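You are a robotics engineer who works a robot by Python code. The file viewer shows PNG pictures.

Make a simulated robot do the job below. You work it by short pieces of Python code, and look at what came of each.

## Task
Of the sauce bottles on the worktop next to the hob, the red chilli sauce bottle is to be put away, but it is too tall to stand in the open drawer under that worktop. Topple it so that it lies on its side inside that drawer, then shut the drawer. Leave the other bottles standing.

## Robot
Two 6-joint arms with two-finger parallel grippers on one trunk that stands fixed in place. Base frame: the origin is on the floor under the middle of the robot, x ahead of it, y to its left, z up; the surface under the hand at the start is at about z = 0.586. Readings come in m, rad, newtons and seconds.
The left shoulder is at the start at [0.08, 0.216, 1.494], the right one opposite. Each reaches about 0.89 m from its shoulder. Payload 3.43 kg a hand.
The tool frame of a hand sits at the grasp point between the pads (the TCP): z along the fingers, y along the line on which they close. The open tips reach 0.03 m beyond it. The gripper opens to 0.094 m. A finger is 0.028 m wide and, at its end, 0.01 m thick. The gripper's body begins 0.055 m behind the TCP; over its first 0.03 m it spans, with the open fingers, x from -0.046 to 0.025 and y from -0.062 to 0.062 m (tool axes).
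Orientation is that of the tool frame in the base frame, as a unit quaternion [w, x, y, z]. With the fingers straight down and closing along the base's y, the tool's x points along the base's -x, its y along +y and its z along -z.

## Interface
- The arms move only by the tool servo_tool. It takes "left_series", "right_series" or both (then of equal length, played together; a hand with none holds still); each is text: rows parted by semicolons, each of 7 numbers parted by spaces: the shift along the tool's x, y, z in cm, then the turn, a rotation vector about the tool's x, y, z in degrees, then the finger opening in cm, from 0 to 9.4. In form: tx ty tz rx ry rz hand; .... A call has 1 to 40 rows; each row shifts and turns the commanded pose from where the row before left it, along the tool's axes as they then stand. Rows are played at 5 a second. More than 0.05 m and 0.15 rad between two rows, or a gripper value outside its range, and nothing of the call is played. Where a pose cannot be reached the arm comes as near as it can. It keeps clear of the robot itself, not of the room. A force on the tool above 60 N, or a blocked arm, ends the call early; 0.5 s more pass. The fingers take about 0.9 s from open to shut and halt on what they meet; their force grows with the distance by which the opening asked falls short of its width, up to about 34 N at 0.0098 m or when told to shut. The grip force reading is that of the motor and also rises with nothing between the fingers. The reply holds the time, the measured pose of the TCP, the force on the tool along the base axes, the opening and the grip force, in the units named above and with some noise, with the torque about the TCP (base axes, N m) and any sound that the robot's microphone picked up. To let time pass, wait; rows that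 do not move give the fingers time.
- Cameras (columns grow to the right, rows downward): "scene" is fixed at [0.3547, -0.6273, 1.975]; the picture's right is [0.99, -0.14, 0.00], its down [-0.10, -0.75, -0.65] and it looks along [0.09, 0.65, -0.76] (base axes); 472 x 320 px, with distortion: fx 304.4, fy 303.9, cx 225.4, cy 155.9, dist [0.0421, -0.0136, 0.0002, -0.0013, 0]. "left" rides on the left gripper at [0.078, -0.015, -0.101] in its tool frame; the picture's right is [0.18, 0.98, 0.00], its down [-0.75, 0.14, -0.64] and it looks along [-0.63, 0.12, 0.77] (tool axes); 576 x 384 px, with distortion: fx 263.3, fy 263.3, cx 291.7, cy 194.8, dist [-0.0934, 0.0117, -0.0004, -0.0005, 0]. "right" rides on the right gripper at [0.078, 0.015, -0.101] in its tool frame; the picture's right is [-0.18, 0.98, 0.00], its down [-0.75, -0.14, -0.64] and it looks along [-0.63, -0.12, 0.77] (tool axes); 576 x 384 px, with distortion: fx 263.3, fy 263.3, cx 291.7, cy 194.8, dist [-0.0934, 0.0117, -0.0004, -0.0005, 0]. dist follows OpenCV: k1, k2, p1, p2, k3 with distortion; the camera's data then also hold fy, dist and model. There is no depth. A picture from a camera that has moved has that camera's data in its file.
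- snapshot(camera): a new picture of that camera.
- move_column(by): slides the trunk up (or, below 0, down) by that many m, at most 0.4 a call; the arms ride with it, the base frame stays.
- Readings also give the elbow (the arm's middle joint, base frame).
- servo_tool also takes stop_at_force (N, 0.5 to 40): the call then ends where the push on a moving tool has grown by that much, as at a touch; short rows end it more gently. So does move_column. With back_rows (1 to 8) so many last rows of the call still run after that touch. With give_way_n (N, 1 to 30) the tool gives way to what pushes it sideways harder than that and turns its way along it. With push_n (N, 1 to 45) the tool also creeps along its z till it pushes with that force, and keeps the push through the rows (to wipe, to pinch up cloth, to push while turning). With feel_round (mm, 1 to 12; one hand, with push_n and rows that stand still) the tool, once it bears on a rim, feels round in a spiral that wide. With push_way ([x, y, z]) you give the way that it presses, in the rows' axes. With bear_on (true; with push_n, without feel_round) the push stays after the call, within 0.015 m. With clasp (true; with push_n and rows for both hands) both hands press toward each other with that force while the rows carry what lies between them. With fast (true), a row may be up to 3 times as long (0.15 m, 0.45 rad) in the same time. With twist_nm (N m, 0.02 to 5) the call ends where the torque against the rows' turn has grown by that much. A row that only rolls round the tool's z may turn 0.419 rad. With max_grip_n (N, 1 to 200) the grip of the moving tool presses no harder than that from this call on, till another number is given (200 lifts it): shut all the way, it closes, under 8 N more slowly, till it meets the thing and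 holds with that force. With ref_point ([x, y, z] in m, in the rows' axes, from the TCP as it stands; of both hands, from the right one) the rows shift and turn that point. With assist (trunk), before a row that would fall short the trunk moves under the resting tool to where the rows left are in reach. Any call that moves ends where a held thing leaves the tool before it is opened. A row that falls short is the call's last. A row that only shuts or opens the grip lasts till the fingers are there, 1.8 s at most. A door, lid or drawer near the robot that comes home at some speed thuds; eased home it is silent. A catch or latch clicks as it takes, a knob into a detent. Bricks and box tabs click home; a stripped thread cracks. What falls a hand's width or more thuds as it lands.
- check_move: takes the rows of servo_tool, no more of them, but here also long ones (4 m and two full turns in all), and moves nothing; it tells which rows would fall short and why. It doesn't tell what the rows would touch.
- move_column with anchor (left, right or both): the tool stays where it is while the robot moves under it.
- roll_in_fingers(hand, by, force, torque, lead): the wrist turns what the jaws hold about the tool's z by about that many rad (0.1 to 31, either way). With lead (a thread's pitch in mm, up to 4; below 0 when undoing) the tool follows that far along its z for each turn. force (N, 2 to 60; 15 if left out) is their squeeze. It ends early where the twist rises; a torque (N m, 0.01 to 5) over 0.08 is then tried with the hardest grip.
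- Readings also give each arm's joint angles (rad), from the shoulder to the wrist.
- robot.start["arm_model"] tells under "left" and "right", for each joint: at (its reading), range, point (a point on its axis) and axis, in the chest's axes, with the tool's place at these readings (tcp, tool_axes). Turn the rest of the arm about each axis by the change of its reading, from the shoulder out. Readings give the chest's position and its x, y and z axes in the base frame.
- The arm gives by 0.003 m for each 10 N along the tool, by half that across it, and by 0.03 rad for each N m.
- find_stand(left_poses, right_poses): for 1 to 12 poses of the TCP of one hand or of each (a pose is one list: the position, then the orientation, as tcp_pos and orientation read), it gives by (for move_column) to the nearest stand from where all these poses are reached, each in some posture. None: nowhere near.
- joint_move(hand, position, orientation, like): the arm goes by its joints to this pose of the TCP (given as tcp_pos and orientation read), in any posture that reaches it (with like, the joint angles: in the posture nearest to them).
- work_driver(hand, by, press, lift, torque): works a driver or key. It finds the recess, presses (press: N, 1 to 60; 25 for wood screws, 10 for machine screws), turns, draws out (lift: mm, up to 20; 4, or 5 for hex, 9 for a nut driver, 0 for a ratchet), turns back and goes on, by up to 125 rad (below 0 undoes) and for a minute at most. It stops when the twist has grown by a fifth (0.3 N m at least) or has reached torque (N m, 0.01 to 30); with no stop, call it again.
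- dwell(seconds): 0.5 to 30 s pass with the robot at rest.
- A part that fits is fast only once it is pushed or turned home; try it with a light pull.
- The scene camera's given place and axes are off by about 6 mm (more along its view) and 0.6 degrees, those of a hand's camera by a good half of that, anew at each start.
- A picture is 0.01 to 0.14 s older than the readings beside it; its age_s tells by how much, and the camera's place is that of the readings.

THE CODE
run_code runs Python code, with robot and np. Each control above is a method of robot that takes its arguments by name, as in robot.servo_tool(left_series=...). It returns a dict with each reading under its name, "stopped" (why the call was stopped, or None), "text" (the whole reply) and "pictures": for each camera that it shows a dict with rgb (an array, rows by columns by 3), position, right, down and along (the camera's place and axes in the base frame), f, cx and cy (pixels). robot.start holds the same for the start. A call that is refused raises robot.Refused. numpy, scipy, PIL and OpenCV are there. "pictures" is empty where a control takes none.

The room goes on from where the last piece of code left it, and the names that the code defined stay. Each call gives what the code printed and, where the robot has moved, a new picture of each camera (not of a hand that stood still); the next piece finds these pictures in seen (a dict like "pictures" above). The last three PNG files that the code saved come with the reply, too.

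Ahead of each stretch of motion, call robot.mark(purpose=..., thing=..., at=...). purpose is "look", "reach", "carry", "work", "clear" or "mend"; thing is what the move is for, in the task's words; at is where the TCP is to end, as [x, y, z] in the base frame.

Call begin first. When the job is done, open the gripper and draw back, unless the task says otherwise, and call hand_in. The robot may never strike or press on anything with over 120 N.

Request:
begin()

```text
The code runs in /workdir/runs/start0.
t: 0.0
left_tcp_pos: [0.6818, 0.2164, 1.1085]
left_orientation: [0.0, -0.001, 1.0, 0.0]
left_ft_force: [0.6, 0.8, 0.2]
left_wrist_torque: [0.02, 0.01, 0.03]
left_grip_width: 0.0941
left_gripper_force: 0.1
left_joint angles: [0.0, 0.799, 0.0, 1.033, 0.0, -1.833, 0.002]
left_elbow: [0.3679, 0.2133, 1.2698]
right_tcp_pos: [0.5233, 0.0969, 1.1099]
right_orientation: [0.0, 0.0, 1.0, 0.001]
right_ft_force: [0.3, -0.5, -0.4]
right_wrist_torque: [0.03, 0.01, 0.02]
right_grip_width: 0.094
right_gripper_force: 0.1
right_joint angles: [-0.614, 0.607, 0.0, 1.388, 0.0, -1.995, 0.614]
right_elbow: [0.2748, -0.0815, 1.2176]
trunk travel left (down, up): [-0.826, 0.014]
chest position: [0.0006, 0.0006, 1.4943]
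chest axes: [[1.0, 0.0, -0.0003], [0.0, 1.0, -0.0001], [0.0003, 0.0001, 1.0]]
at 0 s; pictures: scene, right, left
```

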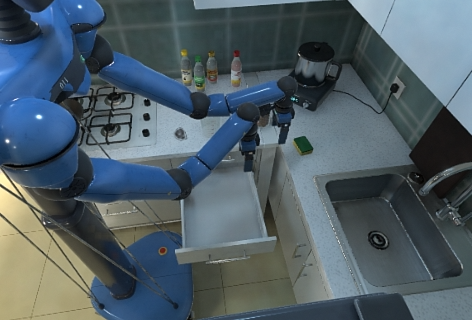

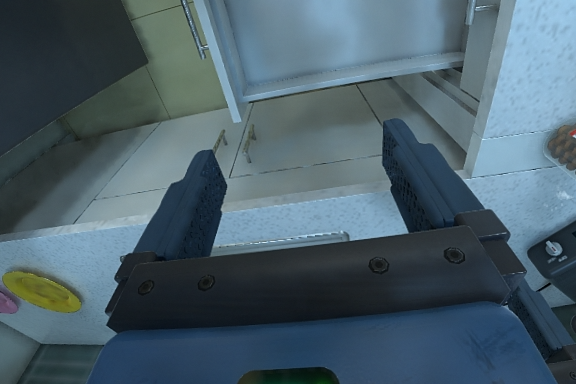

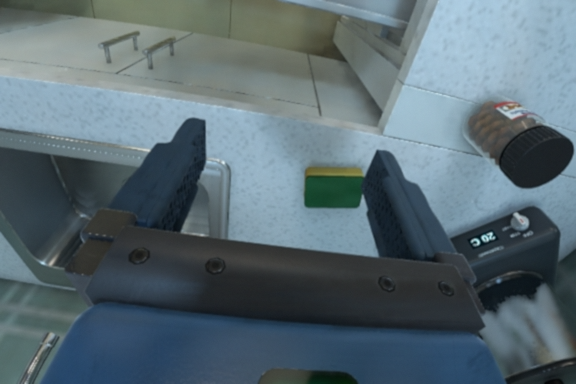

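```python
from PIL import Image
import cv2
S=robot.start
print(S.keys())
for k,v in S['pictures'].items():
    print(k,{a:(b if a!='rgb' else b.shape) for a,b in v.items()})
im=Image.fromarray(S['pictures']['scene']['rgb'])
im.resize((472*3,320*3),Image.LANCZOS).save('scene.png')
im.crop((160,30,280,130)).resize((1200,1000),Image.BICUBIC).save('crop.png')
print(S['arm_model'])
```

```text
dict_keys(['stopped', 'text', 't', 'left_tcp_pos', 'left_orientation', 'left_ft_force', 'left_wrist_torque', 'left_grip_width', 'left_gripper_force', 'left_joint angles', 'left_elbow', 'right_tcp_pos', 'right_orientation', 'right_ft_force', 'right_wrist_torque', 'right_grip_width', 'right_gripper_force', 'right_joint angles', 'right_elbow', 'trunk travel left (down, up)', 'chest position', 'chest axes', 'pictures', 'arm_model'])
scene {'position': array([ 0.3547, -0.6273,  1.975 ]), 'right': array([ 0.9908, -0.1354,  0.    ]), 'down': array([-0.1028, -0.7517, -0.6514]), 'along': array([ 0.0882,  0.6454, -0.7587]), 'f': 304.4, 'cx': 225.4, 'cy': 155.9, 'fy': 303.9, 'dist': array([ 0.0421, -0.0136,  0.0002, -0.0013,  0.    ]), 'model': 'radial', 'age_s': 0.027, 'rgb': (320, 472, 3)}
right {'position': array([0.4463, 0.1119, 1.2114]), 'right': array([1.856e-01, 9.826e-01, 1.000e-04]), 'down': array([ 0.7538, -0.1424,  0.6415]), 'along': array([ 0.6304, -0.1189, -0.7671]), 'f': 263.3, 'cx': 291.7, 'cy': 194.8, 'fy': 263.3, 'dist': array([-0.0934,  0.0117, -0.0004, -0.0005,  0.    ]), 'model': 'radial', 'age_s': 0.041, 'rgb': (384, 576, 3)}
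left {'position': array([0.6064, 0.1993, 1.2096]), 'right': array([-0.184 ,  0.983 ,  0.0011]), 'down': array([0.7542, 0.1405, 0.6415]), 'along': array([ 0.6304,  0.1189, -0.7671]), 'f': 263.3, 'cx': 291.7, 'cy': 194.8, 'fy': 263.3, 'dist': array([-0.0934,  0.0117, -0.0004, -0.0005,  0.    ]), 'model': 'radial', 'age_s': 0.037, 'rgb': (384, 576, 3)}
{'left': {'at': [0.0, 0.79971, 0.0, 1.03236, 0.00017, -1.8319, 0.0014], 'range': [[-1.8675, 1.8675], [-1.15192, 2.16421], [0.0, 0.0], [0.03491, 2.56563], [-2.86234, 2.86234], [-2.00713, 2.00713], [-3.00197, 3.00197]], 'point': [[0.0795, 0.2155, 0.1021], [0.0795, 0.2155, 0.0002], [0.1575, 0.2155, -0.0755], [0.3653, 0.2155, -0.2257], [0.4731, 0.2155, -0.2352], [0.6817, 0.2155, -0.1793], [0.6817, 0.2155, -0.2493]], 'axis': [[-0.0003, -0.0001, 1.0], [0.0, -1.0, -0.0001], [0.0, 0.0, 0.0], [0.0, -1.0, -0.0001], [-0.966, 0.0, -0.2586], [-0.0001, -1.0, 0.0001], [-0.0005, 0.0001, 1.0]], 'slides': [False, False, False, False, False, False, False], 'tcp': [0.6818, 0.2155, -0.3843], 'tool_axes': [[-1.0, -0.0014, -0.0005], [-0.0014, 1.0, -0.0001], [0.0005, -0.0001, -1.0]]}, 'right': {'at': [-0.6147, 0.60737, 0.0, 1.38754, 0.0, -1.99491, 0.61453], 'range': [[-1.8675, 1.8675], [-1.15192, 2.16421], [0.0, 0.0], [0.03491, 2.56563], [-2.86234, 2.86234], [-2.00713, 2.00713], [-3.00197, 3.00197]], 'point': [[0.0795, -0.2157, 0.1021], [0.0795, -0.2157, 0.0002], [0.1303, -0.1799, -0.089], [0.2734, -0.0789, -0.2762], [0.3615, -0.0167, -0.2681], [0.5223, 0.0968, -0.1792], [0.5223, 0.0968, -0.2492]], 'axis': [[0.0003, 0.0001, -1.0], [0.5767, -0.817, 0.0001], [0.0, 0.0, 0.0], [0.5767, -0.817, 0.0001], [0.7445, 0.5256, 0.4118], [0.5767, -0.817, 0.0002], [0.0003, 0.0, -1.0]], 'slides': [False, False, False, False, False, False, False], 'tcp': [0.5224, 0.0968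, -0.3842], 'tool_axes': [[-1.0, 0.0, -0.0003], [0.0, 1.0, 0.0], [0.0003, 0.0, -1.0]]}}
at 0 s; pictures: scene.png, crop.png
```

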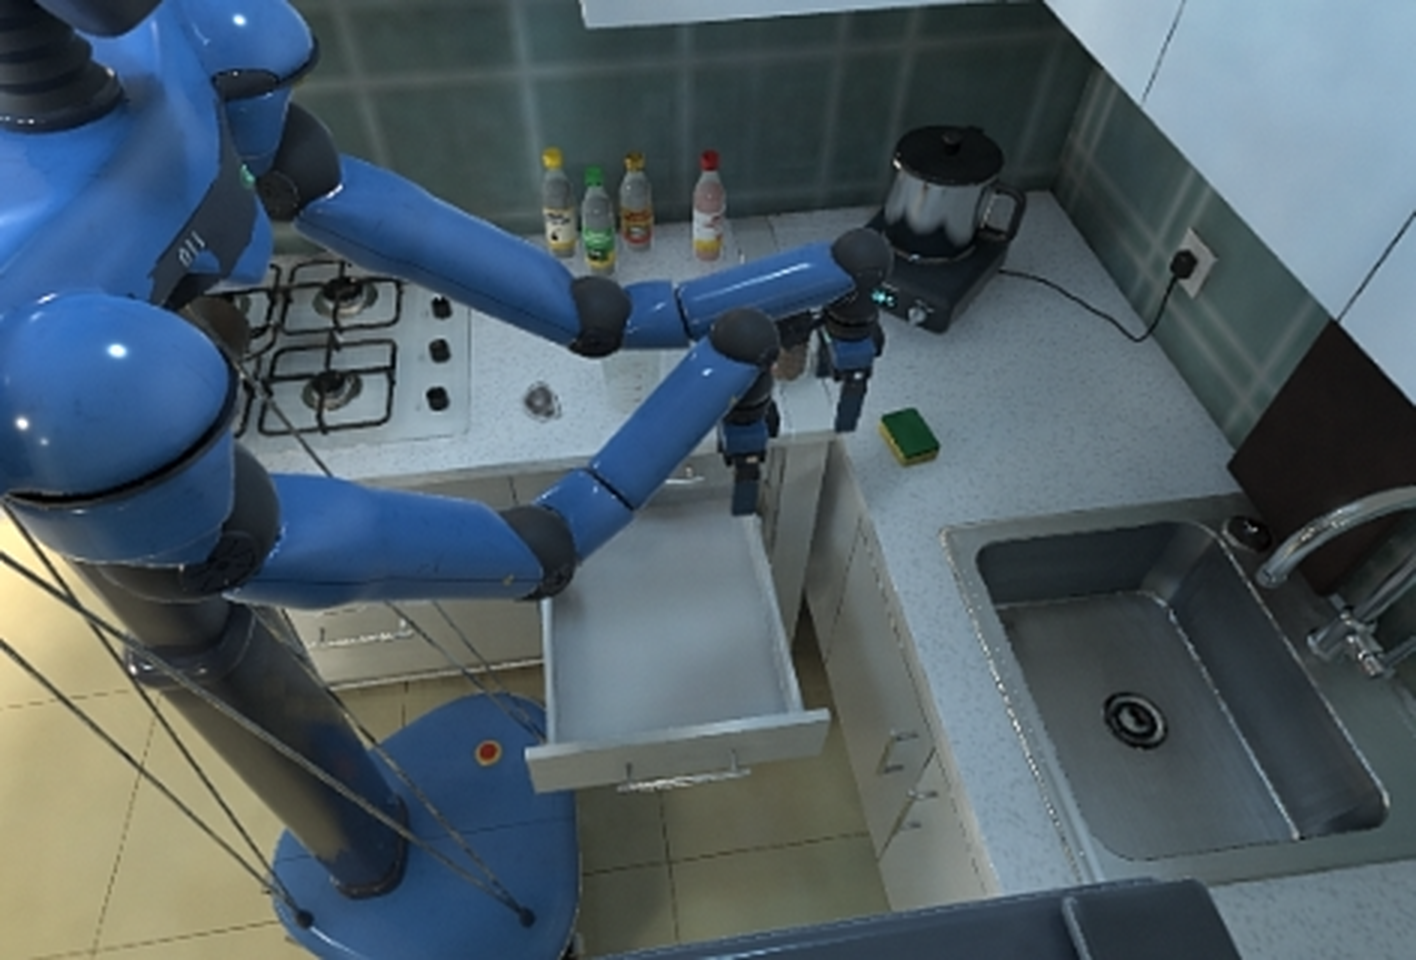

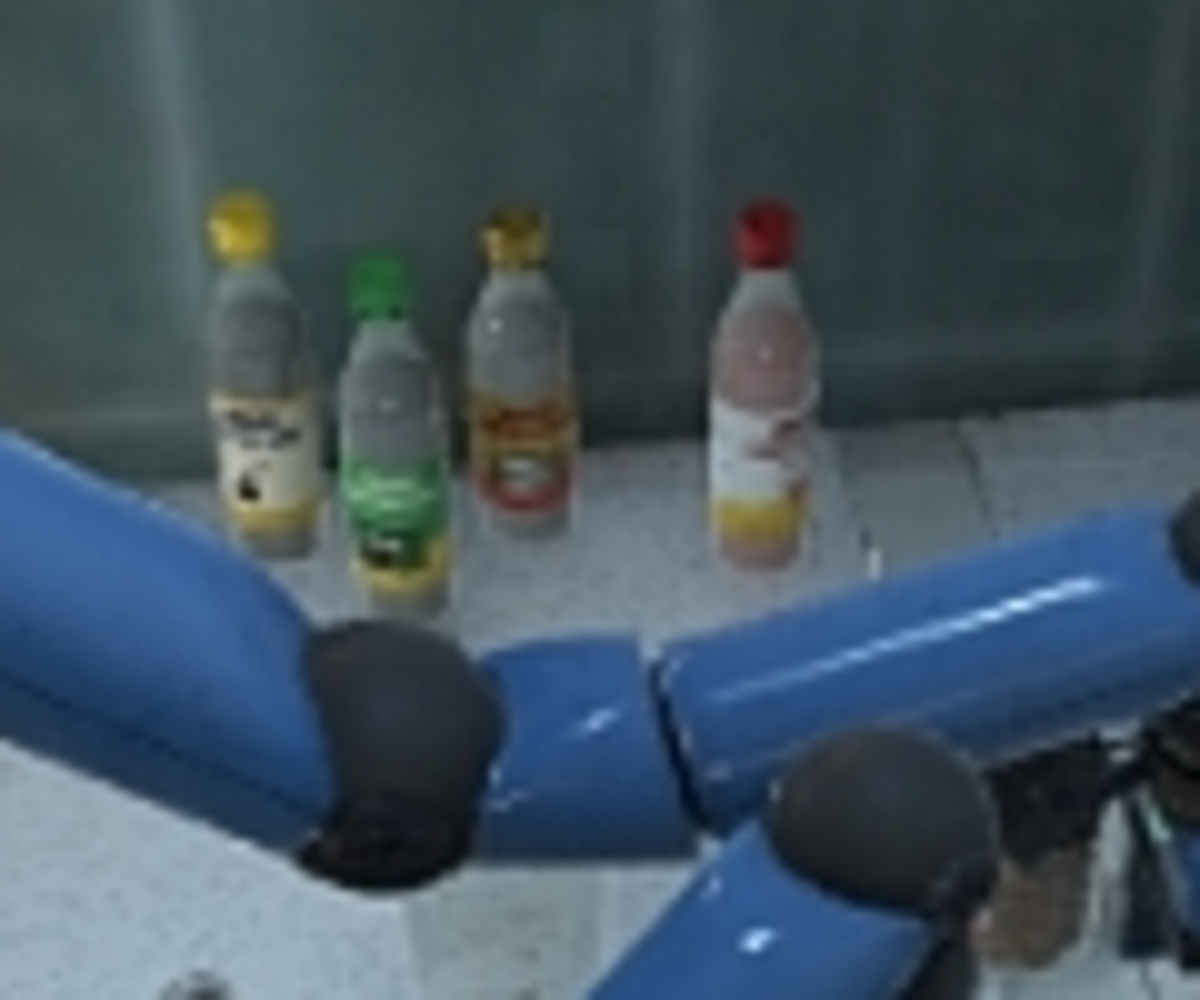

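```python
from scipy.spatial.transform import Rotation as R
def K(c): return np.array([[c['f'],0,c['cx']],[0,c.get('fy',c['f']),c['cy']],[0,0,1]])
def ray(c,u,v):
    p=cv2.undistortPoints(np.array([[[u,v]]],float),K(c),np.array(c['dist']))[0,0]
    d=c['right']*p[0]+c['down']*p[1]+c['along']
    return np.array(c['position']),d/np.linalg.norm(d)
def onz(c,u,v,z):
    o,d=ray(c,u,v); return o+d*(z-o[2])/d[2]
def onax(c,u,v,ax,val):
    o,d=ray(c,u,v); return o+d*(val-o[ax])/d[ax]
def proj(c,P):
    P=np.atleast_2d(P)-c['position']
    Q=np.stack([P@c['right'],P@c['down'],P@c['along']],1)
    return cv2.projectPoints(Q,np.zeros(3),np.zeros(3),K(c),np.array(c['dist']))[0][:,0]
def tri(*obs):
    A=np.zeros((3,3));b=np.zeros(3);rs=[]
    for c,u,v in obs:
        o,d=ray(c,u,v);M=np.eye(3)-np.outer(d,d);A+=M;b+=M@o;rs.append((o,M))
    p=np.linalg.solve(A,b)
    return p.round(4),[round(float(np.linalg.norm(M@(p-o))),4) for o,M in rs]
def crop(c,box,s,name,grid=10):
    from PIL import ImageDraw
    im=Image.fromarray(c['rgb']).crop(box).resize(((box[2]-box[0])*s,(box[3]-box[1])*s),Image.BICUBIC)
    d=ImageDraw.Draw(im)
    if grid:
        for x in range(-(-box[0]//grid)*grid,box[2],grid):
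            X=(x-box[0]+.5)*s; d.line([X,0,X,8],fill='yellow'); d.text((X+2,8),str(x),fill='yellow')
        for y in range(-(-box[1]//grid)*grid,box[3],grid):
            Y=(y-box[1]+.5)*s; d.line([0,Y,8,Y],fill='yellow'); d.text((10,Y-4),str(y),fill='yellow')
    im.save(name)
P0=S['pictures']
def avg(cam,n=6):
    ps=[]
    for i in range(n):
        r=robot.snapshot(camera=cam); ps.append(r['pictures'][cam])
    c=dict(ps[-1]); c['rgb']=np.mean([p['rgb'] for p in ps],0).round().astype(np.uint8); return c
sc0=avg('scene');l0=avg('left',3);r0=avg('right',3)
crop(sc0,(160,120,330,280),7,'a.png')
crop(r0,(150,0,576,200),3,'b.png',20)
crop(l0,(250,0,576,240),4,'c.png',20)
```

```text
at 0 s; pictures: a.png, b.png, c.png
```

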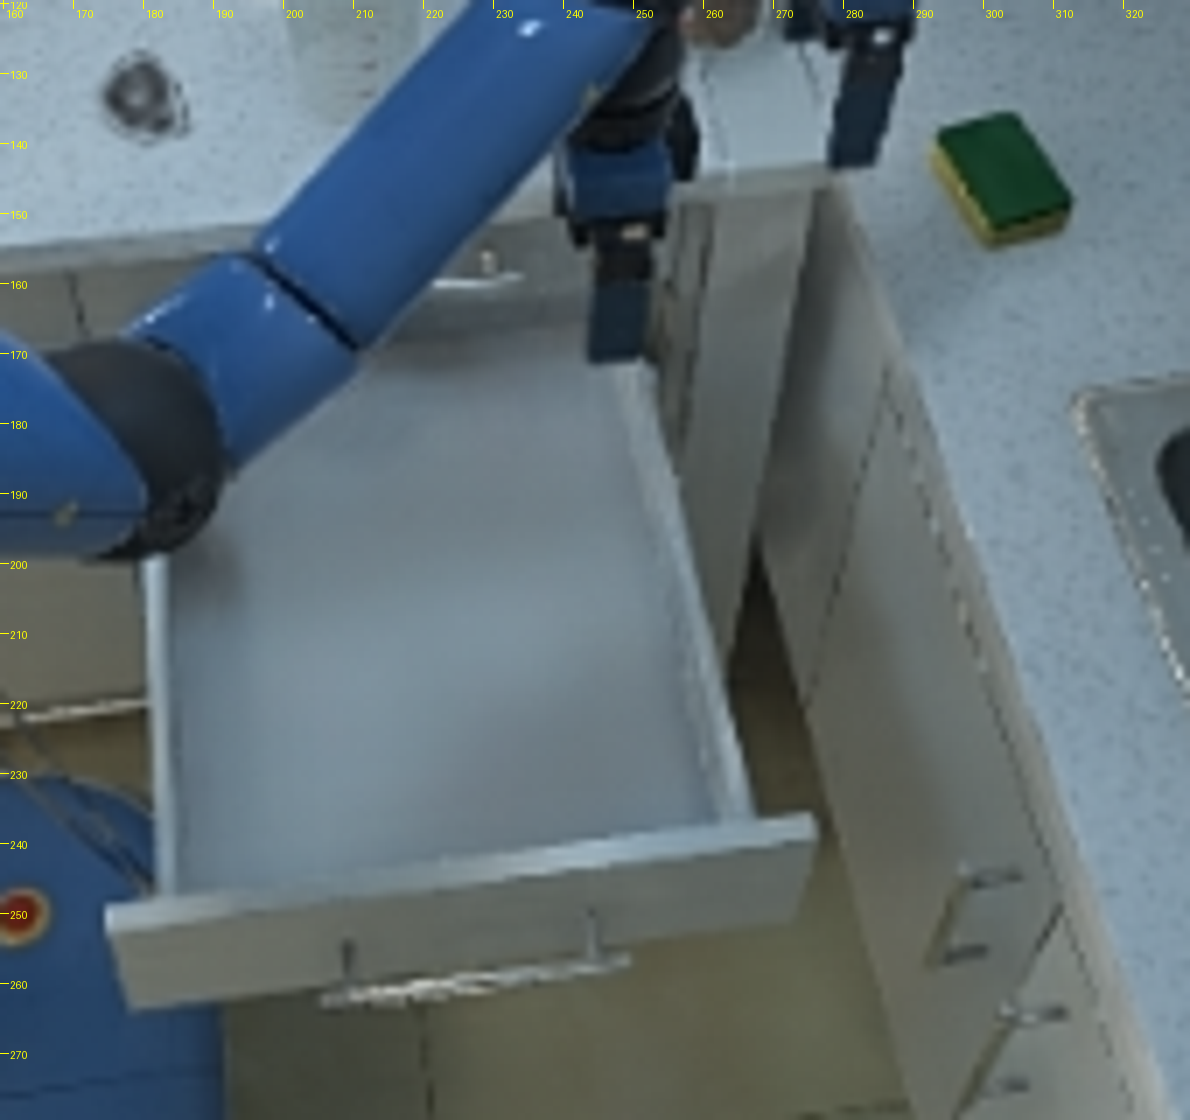

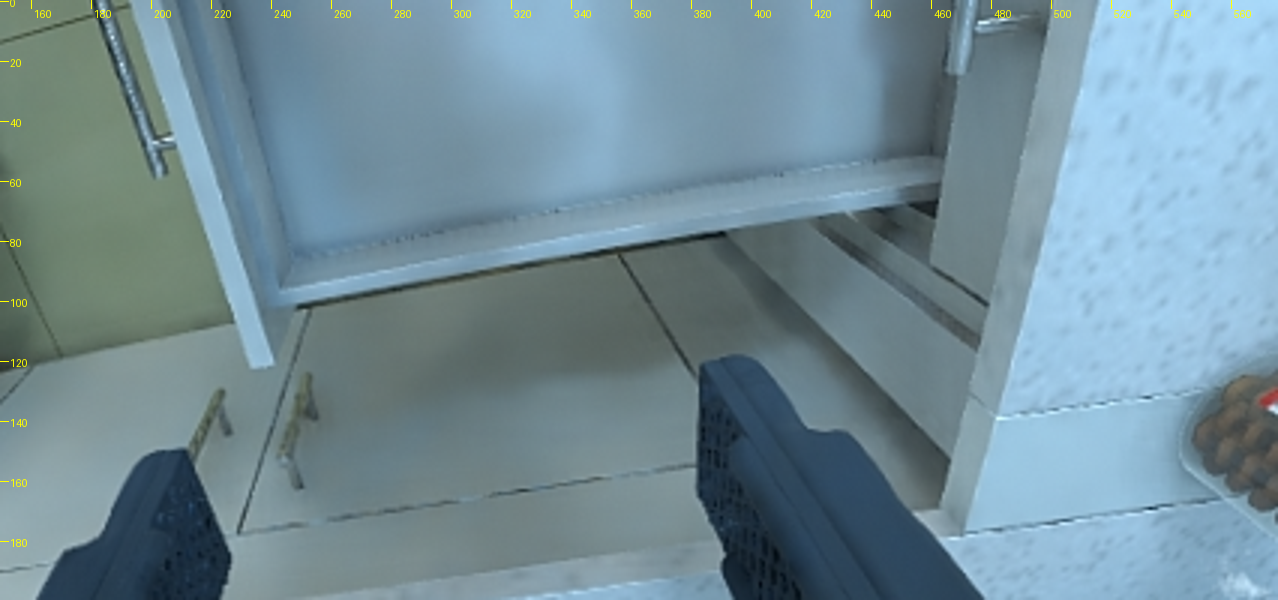

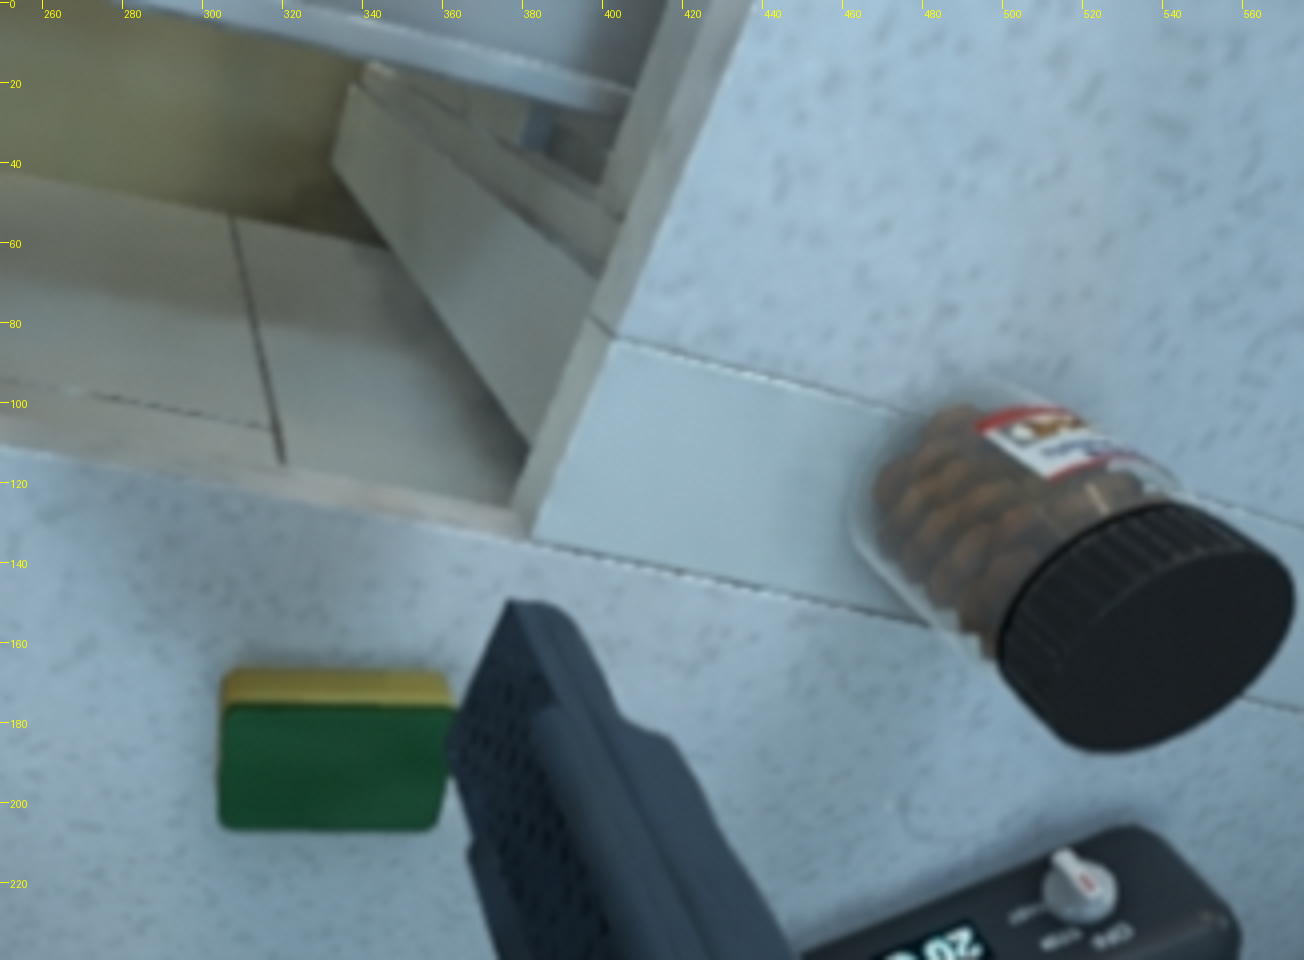

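```python
print('corner',tri((l0,382,134),(r0,471.5,177),(sc0,278,143)), tri((l0,382,134),(r0,471.5,177)))
print('seam',tri((l0,403,83.5),(r0,482,138.5),(sc0,263,144.5)), tri((l0,403,83.5),(r0,482,138.5)))
print('front out',tri((r0,233,122),(sc0,276,238.5)))
print('front in',tri((r0,241,121.5),(sc0,275,236)))
print('handle end',tri((r0,202.5,58.5),(sc0,249.5,256.7)))
print('upper handle end',tri((r0,468.5,24),(sc0,234.5,158.8)))
print('sponge',tri((l0,304.5,176),(sc0,301,152)),tri((l0,304.5,206.5),(sc0,312.5,148.5)))
```

```text
corner (array([0.7539, 0.3656, 0.8621]), [0.0036, 0.003, 0.0025]) (array([0.7525, 0.3645, 0.8622]), [0.0031, 0.0031])
seam (array([0.6776, 0.3633, 0.8649]), [0.0034, 0.0029, 0.0021]) (array([0.6783, 0.3644, 0.8612]), [0.0029, 0.0029])
front out (array([ 0.6586, -0.0529,  0.6912]), [0.0044, 0.0044])
front in (array([ 0.6605, -0.0375,  0.6861]), [0.0022, 0.0022])
handle end (array([ 0.5346, -0.0922,  0.6264]), [0.0036, 0.0036])
upper handle end (array([0.5327, 0.3611, 0.781 ]), [0.0044, 0.0044])
sponge (array([0.8311, 0.2618, 0.8965]), [0.0053, 0.0053]) (array([0.8925, 0.2762, 0.8948]), [0.0056, 0.0056])
at 0 s; pictures: none, as the robot has not moved
```

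```python
crop(sc0,(170,40,260,110),14,'a.png',5)
crop(sc0,(160,70,310,160),8,'b.png',10)
crop(sc0,(170,0,400,70),6,'c.png',10)
ZW=0.863
for n,(u,v) in dict(redfront=(235.7,86.5),green=(200.5,92),gold=(212.5,83.5),yellow=(187,85.5),wall=(225,73.7),wall2=(260,71.5),strainer=(180,134),jug=(208,137),jar=(262,126)).items():
    print(n,onz(sc0,u,v,ZW).round(3))
for n,(u,v) in dict(fl=(174.5,251.5),fr=(276,238.5),bl=(174.5,249),br=(275,236)).items():
    print(n,onz(sc0,u,v,0.688).round(3))
for n,(u,v) in dict(a=(245,85),b=(461,51)).items():
    print(n,onz(r0,u,v,0.586).round(3))
for n,(u,v) in dict(a=(261.5,236),b=(247,172),c=(184,200),d=(185,246)).items():
    print(n,onz(sc0,u,v,0.586).round(3))
```

```text
redfront [0.619 0.853 0.863]
green [0.406 0.828 0.863]
gold [0.485 0.901 0.863]
yellow [0.332 0.901 0.863]
wall [0.574 0.991 0.863]
wall2 [0.795 0.984 0.863]
strainer [0.274 0.497 0.863]
jug [0.414 0.456 0.863]
jar [0.703 0.498 0.863]
fl [ 0.21  -0.049  0.688]
fr [ 0.664 -0.05   0.688]
bl [ 0.21  -0.037  0.688]
br [ 0.662 -0.038  0.688]
a [ 0.613 -0.03   0.586]
b [0.62  0.464 0.586]
a [0.621 0.018 0.586]
b [0.623 0.416 0.586]
c [0.255 0.276 0.586]
d [0.248 0.018 0.586]
at 0 s; pictures: a.png, b.png, c.png
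```

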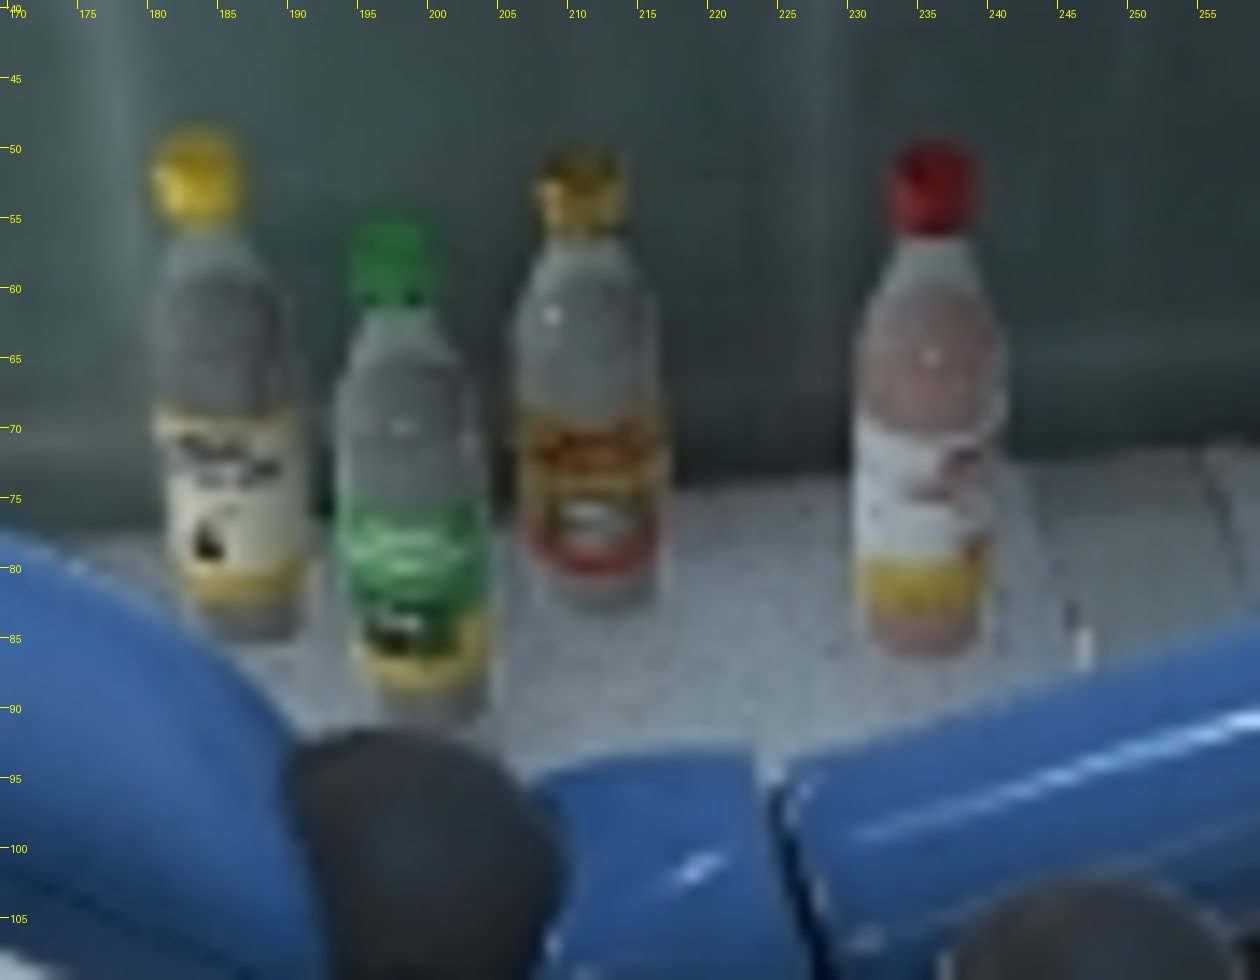

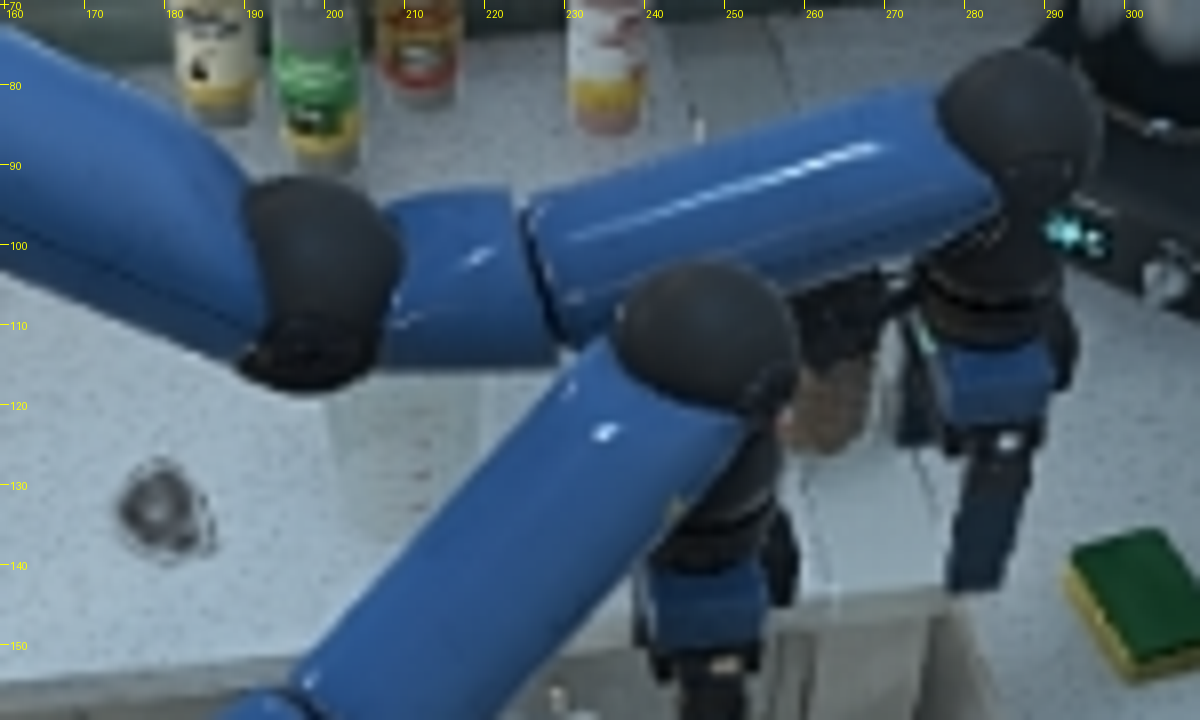

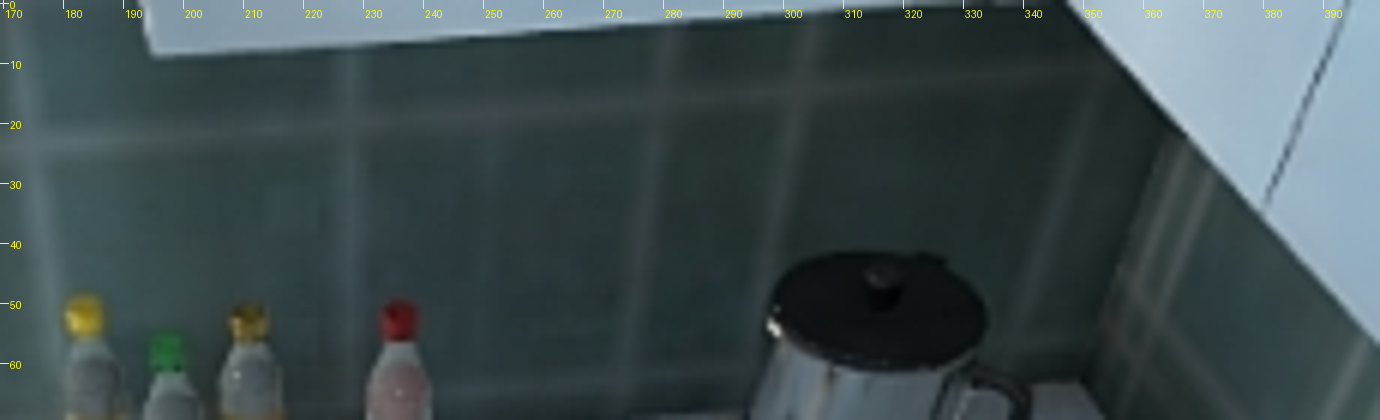

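```python
print('top',onax(sc0,236.2,51.2,1,0.88),'capbot',onax(sc0,236.2,56.5,1,0.863),'shoulder',onax(sc0,236,65,1,0.88))
print('sides',onax(sc0,230.5,70,1,0.88),onax(sc0,241.3,69,1,0.88))
for y in (0.62,0.66,0.7): print('upper cab',onax(sc0,195,9,1,y))
print('fridge',onz(r0,148,62,0.0),onz(r0,148,62,0.05),[onz(sc0,300,306,z).round(2) for z in (1.6,1.7,1.8)])
AM=S['arm_model']
def fk(side,q,chest=np.array([0.0006,0.0006,1.4943])):
    m=AM[side];Rm=np.eye(3);t=np.zeros(3);pts=[]
    for i in range(7):
        p=np.array(m['point'][i]);a=np.array(m['axis'][i])
        pts.append(Rm@p+t+chest)
        if np.linalg.norm(a)<0.5: continue
        Ri=R.from_rotvec(a/np.linalg.norm(a)*(q[i]-m['at'][i])).as_matrix()
        t=Rm@(p-Ri@p)+t;Rm=Rm@Ri
    return Rm@np.array(m['tcp'])+t+chest,Rm@np.array(m['tool_axes']).T,np.array(pts)
from scipy.optimize import least_squares
IDX=[0,1,3,4,5,6]
def ik(side,p,Rt,q0,cz):
    m=AM[side];lo=np.array([m['range'][i][0] for i in IDX]);hi=np.array([m['range'][i][1] for i in IDX])
    ch=np.array([0.0006,0.0006,cz])
    def f(x):
        q=np.zeros(7);q[IDX]=x
        a,b,_=fk(side,q,ch)
        return np.r_[a-p,0.3*R.from_matrix(b@Rt.T).as_rotvec()]
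    s=least_squares(f,np.clip(np.array(q0)[IDX],lo+1e-4,hi-1e-4),bounds=(lo,hi))
    q=np.zeros(7);q[IDX]=s.x
    return q,np.linalg.norm(s.fun),fk(side,q,ch)[2]
def ori(yaw,pitch,roll=0):
    # fingers point along yaw, pitched down by pitch; camera (tool +x) below at roll 0 (same as start for pitch 90)
    y,p=np.radians([yaw,pitch])
    z=np.array([np.cos(y)*np.cos(p),np.sin(y)*np.cos(p),-np.sin(p)]);yy=np.array([-np.sin(y),np.cos(y),0]);x=np.cross(yy,z)
    return np.stack([x,yy,z],1)@R.from_euler('z',roll,degrees=True).as_matrix()
print(ori(0,90).round(2),ori(0,0).round(2))
B=np.array([0.623,0.88])
for cz in (1.25,1.2,1.15):
  for pitch in (10,20,30):
    for gz in (0.98,1.0):
        Rt=ori(51,pitch,170);p=np.r_[B-0.008*np.array([.63,.777]),gz]
        q,e,pts=ik('left',p,Rt,[0.88,1,0,0.5,0,-0.4,-2.9],cz)
        print(cz,pitch,gz,q.round(2),round(e,4),pts[3].round(3),pts[5].round(3))
```

```text
top [0.62079471 0.88       1.07692586] capbot [0.61866143 0.863      1.05519646] shoulder [0.62197928 0.88       0.99102804]
sides [0.59062735 0.88       0.96102009] [0.65382281 0.88       0.96199114]
upper cab [0.40331526 0.62       1.42808854]
upper cab [0.40487432 0.66       1.41054949]
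upper cab [0.40643337 0.7        1.39301044]
fridge [ 0.58053275 -0.55322737  0.        ] [ 0.57499235 -0.52577453  0.05      ] [array([ 0.45, -0.54,  1.6 ]), array([ 0.43, -0.56,  1.7 ]), array([ 0.4 , -0.59,  1.8 ])]
[[-1.  0.  0.]
 [ 0.  1.  0.]
 [-0.  0. -1.]] [[ 0.  0.  1.]
 [ 0.  1.  0.]
 [-1.  0.  0.]]
1.25 10 0.98 [ 0.89  1.12  0.    0.21  0.04  0.06 -3.  ] 0.0049 [0.297 0.481 1.127] [0.487 0.714 1.018]
1.25 10 1.0 [ 0.88  1.08  0.    0.36 -0.13 -0.05 -2.83] 0.0 [0.294 0.477 1.113] [0.491 0.717 1.036]
1.25 20 0.98 [ 0.88  1.17  0.    0.22 -0.03 -0.17 -2.93] 0.0027 [0.301 0.486 1.144] [0.495 0.722 1.051]
1.25 20 1.0 [ 0.88  1.12  0.    0.4  -0.02 -0.3  -2.95] 0.0 [0.297 0.48  1.124] [0.497 0.724 1.07 ]
1.25 30 0.98 [ 0.88  1.22  0.    0.22 -0.01 -0.39 -2.95] 0.0085 [0.304 0.489 1.162] [0.501 0.729 1.084]
1.25 30 1.0 [ 0.88  1.25  0.    0.22 -0.01 -0.42 -2.95] 0.004 [0.306 0.491 1.172] [0.504 0.733 1.103]
1.2 10 0.98 [ 0.88  1.03  0.    0.57 -0.03 -0.2  -2.94] 0.0 [0.289 0.471 1.044] [0.491 0.717 1.016]
1.2 10 1.0 [ 0.88  1.02  0.    0.65 -0.02 -0.27 -2.94] 0.0 [0.288 0.47  1.042] [0.491 0.717 1.036]
1.2 20 0.98 [ 0.88  1.08  0.    0.56 -0.01 -0.42 -2.95] 0.0 [0.294 0.477 1.063] [0.497 0.724 1.05 ]
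1.2 20 1.0 [ 0.88  1.08  0.    0.63 -0.01 -0.49 -2.95] 0.0 [0.294 0.477 1.063] [0.497 0.724 1.07 ]
1.2 30 0.98 [ 0.88  1.23  0.    0.36 -0.01 -0.54 -2.96] 0.0 [0.304 0.49  1.114] [0.506 0.736 1.083]
1.2 30 1.0 [ 0.88  1.21  0.    0.46 -0.01 -0.62 -2.96] 0.0 [0.304 0.489 1.108] [0.506 0.736 1.103]
1.15 10 0.98 [ 0.88  1.02  0.    0.73 -0.02 -0.36 -2.95] 0.0 [0.289 0.47  0.993] [0.491 0.717 1.016]
1.15 10 1.0 [ 0.88  1.03  0.    0.78 -0.02 -0.41 -2.95] 0.0 [0.29  0.471 0.997] [0.491 0.717 1.036]
1.15 20 0.98 [ 0.88  1.09  0.    0.7  -0.01 -0.57 -2.96] 0.0 [0.295 0.478 1.017] [0.497 0.724 1.05 ]
1.15 20 1.0 [ 0.88  1.11  0.    0.73 -0.01 -0.62 -2.96] 0.0 [0.296 0.48  1.022] [0.497 0.724 1.07 ]
1.15 30 0.98 [ 0.88  1.22  0.    0.54 -0.01 -0.71 -2.96] 0.0 [0.304 0.489 1.061] [0.506 0.736 1.083]
1.15 30 1.0 [ 0.88  1.24  0.    0.57 -0.01 -0.75 -2.96] 0.0 [0.305 0.49  1.066] [0.506 0.736 1.103]
at 0 s; pictures: none, as the robot has not moved
```

```python
from scipy.spatial.transform import Slerp, RotationSpline
from scipy.interpolate import CubicSpline, PchipInterpolator
def q2R(q): return R.from_quat([q[1],q[2],q[3],q[0]]).as_matrix()
def pose(r,side): return np.array(r[side+'_tcp_pos'],float),q2R(r[side+'_orientation'])
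def ease(n,a=0.25):
    t=np.linspace(0,1,2001);v=np.minimum(1,np.minimum(t/a,(1-t)/a));v=np.sin(v*np.pi/2)
    s=np.cumsum(v);s=(s-s[0])/(s[-1]-s[0]);return np.interp(np.arange(n+1)/n,t,s)
def path(wps,n,a=0.25,ts=None):
    P=np.array([w[0] for w in wps]);Rs=R.from_matrix([w[1] for w in wps])
    if ts is None:
        d=[max(np.linalg.norm(P[i+1]-P[i]),(Rs[i+1]*Rs[i].inv()).magnitude()/3) for i in range(len(P)-1)]
        ts=np.r_[0,np.cumsum(d)]/sum(d)
    s=ease(n,a)
    cp=CubicSpline(ts,P,bc_type='natural')
    Q=Rs.as_quat()
    for i in range(1,len(Q)):
        if Q[i]@Q[i-1]<0: Q[i]*=-1
    cq=CubicSpline(ts,Q,bc_type='natural')
    return [(cp(x),R.from_quat(cq(x)).as_matrix()) for x in s]
def rows(ps,hand):
    n=len(ps)-1;h=np.broadcast_to(hand,(n,));out=[];mt=mr=0
    for i in range(n):
        (p0,R0),(p1,R1)=ps[i],ps[i+1]
        t=R0.T@(p1-p0);rv=R.from_matrix(R0.T@R1).as_rotvec()
        mt=max(mt,np.linalg.norm(t));mr=max(mr,np.linalg.norm(rv))
        out.append(' '.join('%.3f'%x for x in np.r_[t*100,np.degrees(rv),h[i]]))
    print('rows',n,'max step',round(mt,4),round(mr,4))
    return '; '.join(out)
def sim(side,ps,q,cz,every=2):
    out=[]
    for i,(p,Rt) in enumerate(ps):
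        q,e,pts=ik(side,p,Rt,q,cz);out.append((q,e,pts))
        if every and (i%every==0 or i==len(ps)-1): print(i,p.round(3),q.round(2),round(e,4),'elb',pts[3].round(3),'wr',pts[5].round(3))
    return out
np.set_printoptions(suppress=True,linewidth=200)
L1=path([pose(S,'left'),(np.array([0.645,0.50,1.145]),ori(26,72)),(np.array([0.52,0.752,1.13]),ori(51,55))],20)
R1=path([pose(S,'right'),(np.array([0.42,-0.18,1.01]),ori(65,30))],20)
a=sim('left',L1,S['left_joint angles'],1.4943);b=sim('right',R1,S['right_joint angles'],1.4943)
print('low trunk');sim('left',L1[-1:],a[-1][0],1.214)
RP=path([(np.array([0.42,-0.18,0.73]),ori(65,30)),(np.array([0.42,-0.08,0.675]),ori(65,30))],2)+path([(np.array([0.42,-0.08,0.675]),ori(65,30)),(np.array([0.42,0.37,0.675]),ori(65,30))],8)
sim('right',RP,b[-1][0],1.214,1)
ls,rs=rows(L1,9.4),rows(R1,np.linspace(9.4,0,21)[1:])
print(robot.check_move(left_series=ls,right_series=rs)['text'])
```

```text
0 [0.682 0.216 1.108] [ 0.    0.8   0.    1.03  0.   -1.83  0.  ] 0.0 elb [0.365 0.216 1.268] wr [0.682 0.216 1.314]
2 [0.681 0.238 1.112] [ 0.04  0.78  0.    1.08 -0.   -1.83 -0.  ] 0.0 elb [0.361 0.226 1.263] wr [0.676 0.237 1.317]
4 [0.678 0.294 1.121] [ 0.13  0.75  0.    1.17 -0.01 -1.83 -0.  ] 0.0 elb [0.351 0.251 1.254] wr [0.66  0.29  1.326]
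6 [0.672 0.362 1.132] [ 0.24  0.73  0.    1.23 -0.   -1.8  -0.01] 0.0 elb [0.341 0.28  1.248] wr [0.64  0.354 1.334]
8 [0.662 0.431 1.14 ] [ 0.35  0.72  0.    1.27  0.   -1.75 -0.01] 0.0 elb [0.33  0.308 1.246] wr [0.617 0.414 1.339]
10 [0.646 0.497 1.145] [ 0.46  0.71  0.    1.28  0.   -1.68 -0.01] 0.0 elb [0.317 0.334 1.244] wr [0.589 0.47  1.34 ]
12 [0.622 0.561 1.145] [ 0.57  0.7   0.    1.29  0.   -1.61 -0.01] 0.0 elb [0.3   0.357 1.24 ] wr [0.557 0.521 1.336]
14 [0.593 0.624 1.142] [ 0.67  0.68  0.    1.28  0.   -1.51 -0.01] 0.0 elb [0.282 0.377 1.237] wr [0.522 0.568 1.327]
16 [0.559 0.685 1.137] [ 0.77  0.68  0.    1.25 -0.   -1.4  -0.01] 0.0 elb [0.264 0.396 1.236] wr [0.486 0.612 1.314]
18 [0.531 0.734 1.132] [ 0.85  0.69  0.    1.2  -0.   -1.3   0.  ] 0.0 elb [0.251 0.411 1.239] wr [0.457 0.647 1.303]
20 [0.52  0.752 1.13 ] [ 0.88  0.7   0.    1.17 -0.   -1.26  0.01] 0.0 elb [0.246 0.418 1.241] wr [0.446 0.661 1.298]
0 [0.523 0.097 1.11 ] [-0.61  0.61  0.    1.39  0.   -1.99  0.61] 0.0 elb [ 0.274 -0.079  1.218] wr [0.523 0.096 1.315]
2 [0.519 0.087 1.106] [-0.6   0.56  0.    1.46  0.   -1.98  0.57] 0.0 elb [ 0.264 -0.089  1.206] wr [0.513 0.082 1.311]
4 [0.509 0.06  1.096] [-0.57  0.43  0.    1.64  0.01 -1.93  0.44] 0.0 elb [ 0.236 -0.116  1.18 ] wr [0.486 0.042 1.299]
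6 [0.497 0.026 1.084] [-0.5   0.27  0.    1.82  0.05 -1.83  0.27] 0.0 elb [ 0.197 -0.151  1.156] wr [ 0.455 -0.009  1.282]
8 [ 0.484 -0.008  1.072] [-0.41  0.12  0.    1.95  0.14 -1.69  0.07] 0.0 elb [ 0.154 -0.183  1.139] wr [ 0.425 -0.064  1.26 ]
10 [ 0.472 -0.042  1.06 ] [-0.29 -0.02  0.    2.03  0.27 -1.54 -0.18] 0.0 elb [ 0.11  -0.206  1.132] wr [ 0.4   -0.12   1.235]
12 [ 0.459 -0.075  1.048] [-0.13 -0.13  0.    2.06  0.46 -1.42 -0.49] 0.0 elb [ 0.071 -0.216  1.13 ] wr [ 0.379 -0.177  1.207]
14 [ 0.446 -0.109  1.036] [ 0.06 -0.19  0.    2.02  0.69 -1.39 -0.85] 0.0 elb [ 0.048 -0.213  1.132] wr [ 0.363 -0.232  1.177]
16 [ 0.434 -0.143  1.023] [ 0.25 -0.21  0.    1.94  0.89 -1.46 -1.2 ] 0.0 elb [ 0.043 -0.206  1.132] wr [ 0.352 -0.285  1.146]
18 [ 0.424 -0.17   1.014] [ 0.39 -0.19  0.    1.84  1.01 -1.56 -1.44] 0.0 elb [ 0.052 -0.203  1.132] wr [ 0.347 -0.326  1.122]
20 [ 0.42 -0.18  1.01] [ 0.44 -0.17  0.    1.8   1.05 -1.61 -1.52] 0.0 elb [ 0.057 -0.204  1.131] wr [ 0.345 -0.341  1.112]
low trunk
0 [0.52  0.752 1.13 ] [ 0.88  1.1   0.    1.33 -0.   -1.82  0.01] 0.0 elb [0.296 0.478 1.082] wr [0.446 0.661 1.298]
0 [ 0.42 -0.18  0.73] [ 0.44 -0.17  0.    1.8   1.05 -1.61 -1.52] 0.0 elb [ 0.057 -0.204  0.851] wr [ 0.345 -0.341  0.832]
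1 [ 0.42  -0.13   0.702] [ 0.28 -0.21  0.    1.75  1.05 -1.42 -1.52] 0.0 elb [ 0.041 -0.204  0.852] wr [ 0.345 -0.291  0.805]
2 [ 0.42  -0.08   0.675] [ 0.1  -0.22  0.    1.67  1.06 -1.22 -1.51] 0.0 elb [ 0.036 -0.211  0.853] wr [ 0.345 -0.241  0.777]
3 [ 0.42  -0.08   0.675] [ 0.1  -0.22  0.    1.67  1.06 -1.22 -1.51] 0.0 elb [ 0.036 -0.211  0.853] wr [ 0.345 -0.241  0.777]
4 [ 0.42  -0.054  0.675] [ 0.   -0.23  0.    1.68  1.05 -1.13 -1.46] 0.0 elb [ 0.034 -0.215  0.853] wr [ 0.345 -0.215  0.777]
5 [0.42  0.008 0.675] [-0.23 -0.21  0.    1.66  1.   -0.94 -1.32] 0.0 elb [ 0.042 -0.224  0.852] wr [ 0.345 -0.153  0.777]
6 [0.42  0.076 0.675] [-0.46 -0.15  0.    1.6   0.91 -0.76 -1.14] 0.0 elb [ 0.066 -0.222  0.85 ] wr [ 0.345 -0.085  0.777]
7 [0.42  0.145 0.675] [-0.65 -0.05  0.    1.5   0.78 -0.62 -0.94] 0.0 elb [ 0.096 -0.203  0.85 ] wr [ 0.345 -0.016  0.777]
8 [0.42  0.214 0.675] [-0.79  0.08  0.    1.36  0.64 -0.51 -0.76] 0.0 elb [ 0.127 -0.168  0.856] wr [0.345 0.053 0.777]
9 [0.42  0.283 0.675] [-0.9   0.24  0.    1.15  0.53 -0.4  -0.61] 0.0 elb [ 0.156 -0.119  0.871] wr [0.345 0.122 0.777]
10 [0.42  0.344 0.675] [-0.98  0.42  0.    0.87  0.48 -0.28 -0.54] 0.0 elb [ 0.181 -0.063  0.899] wr [0.345 0.184 0.777]
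11 [0.42  0.37  0.675] [-1.01  0.52  0.    0.7   0.52 -0.21 -0.57] 0.0 elb [ 0.193 -0.034  0.919] wr [0.345 0.209 0.777]
rows 20 max step 0.0351 0.0669
rows 20 max step 0.0191 0.0963
every row is in reach
at 0 s; pictures: scene
```

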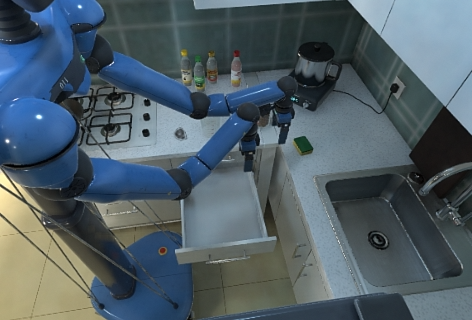

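```python
robot.mark(purpose='reach',thing='red chilli sauce bottle',at=[0.52,0.752,1.13])
r=robot.servo_tool(left_series=ls,right_series=rs)
print(r['text'])
```

```text
t: 4.5
left_tcp_pos: [0.5195, 0.7513, 1.1312]
left_orientation: [0.27, -0.41, 0.862, 0.129]
left_ft_force: [-0.1, -0.3, -0.2]
left_wrist_torque: [0.02, 0.0, 0.01]
left_grip_width: 0.0941
left_gripper_force: 0.1
left_joint angles: [0.881, 0.7, 0.0, 1.171, -0.005, -1.264, 0.007]
left_elbow: [0.2501, 0.4194, 1.2387]
right_tcp_pos: [0.4202, -0.1801, 1.0096]
right_orientation: [0.42, -0.465, 0.731, 0.269]
right_ft_force: [1.4, 0.3, -0.7]
right_wrist_torque: [-0.02, -0.02, -0.02]
right_grip_width: 0.0003
right_gripper_force: 26.5
right_joint angles: [0.443, -0.173, 0.0, 1.803, 1.047, -1.607, -1.522]
right_elbow: [0.0539, -0.2054, 1.1305]
left joints allow a turn about the tool's z of: [2.967, -2.967]
right joints allow a turn about the tool's z of: [4.538, -1.396]
trunk travel left (down, up): [-0.826, 0.014]
chest position: [0.0005, 0.0007, 1.4943]
chest axes: [[1.0, 0.0, -0.0002], [0.0, 1.0, -0.0001], [0.0002, 0.0001, 1.0]]
at 4 s; pictures: scene, right, left
```

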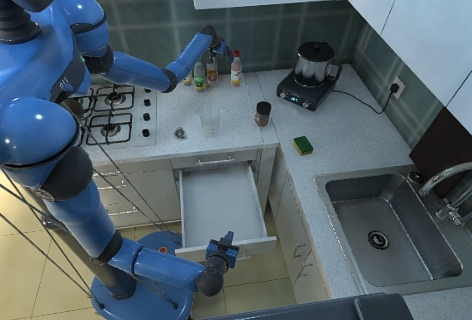

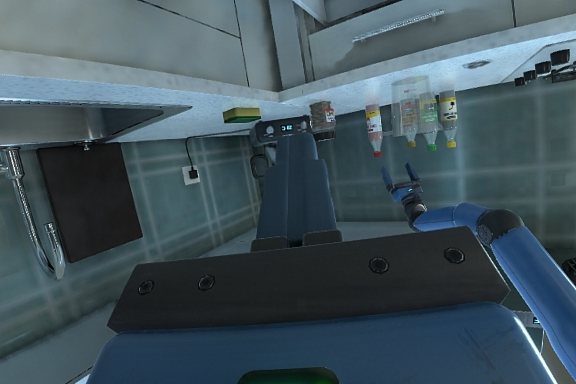

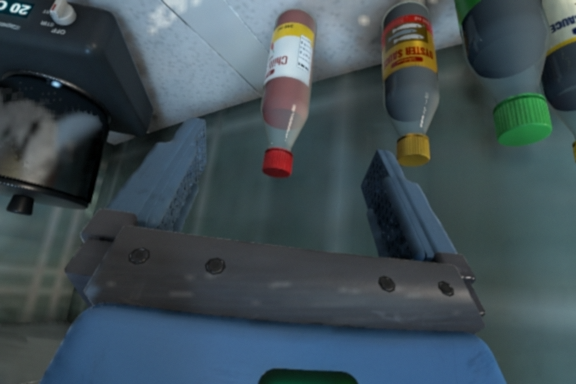

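```python
r1=r
sc1=avg('scene');l1=avg('left',4);rc1=avg('right',4)
crop(l1,(230,0,350,190),6,'a.png',10)
crop(rc1,(290,0,500,160),6,'b.png',10)
crop(sc1,(160,80,290,190),9,'c.png',10)
```

```text
at 4 s; pictures: a.png, b.png, c.png
```

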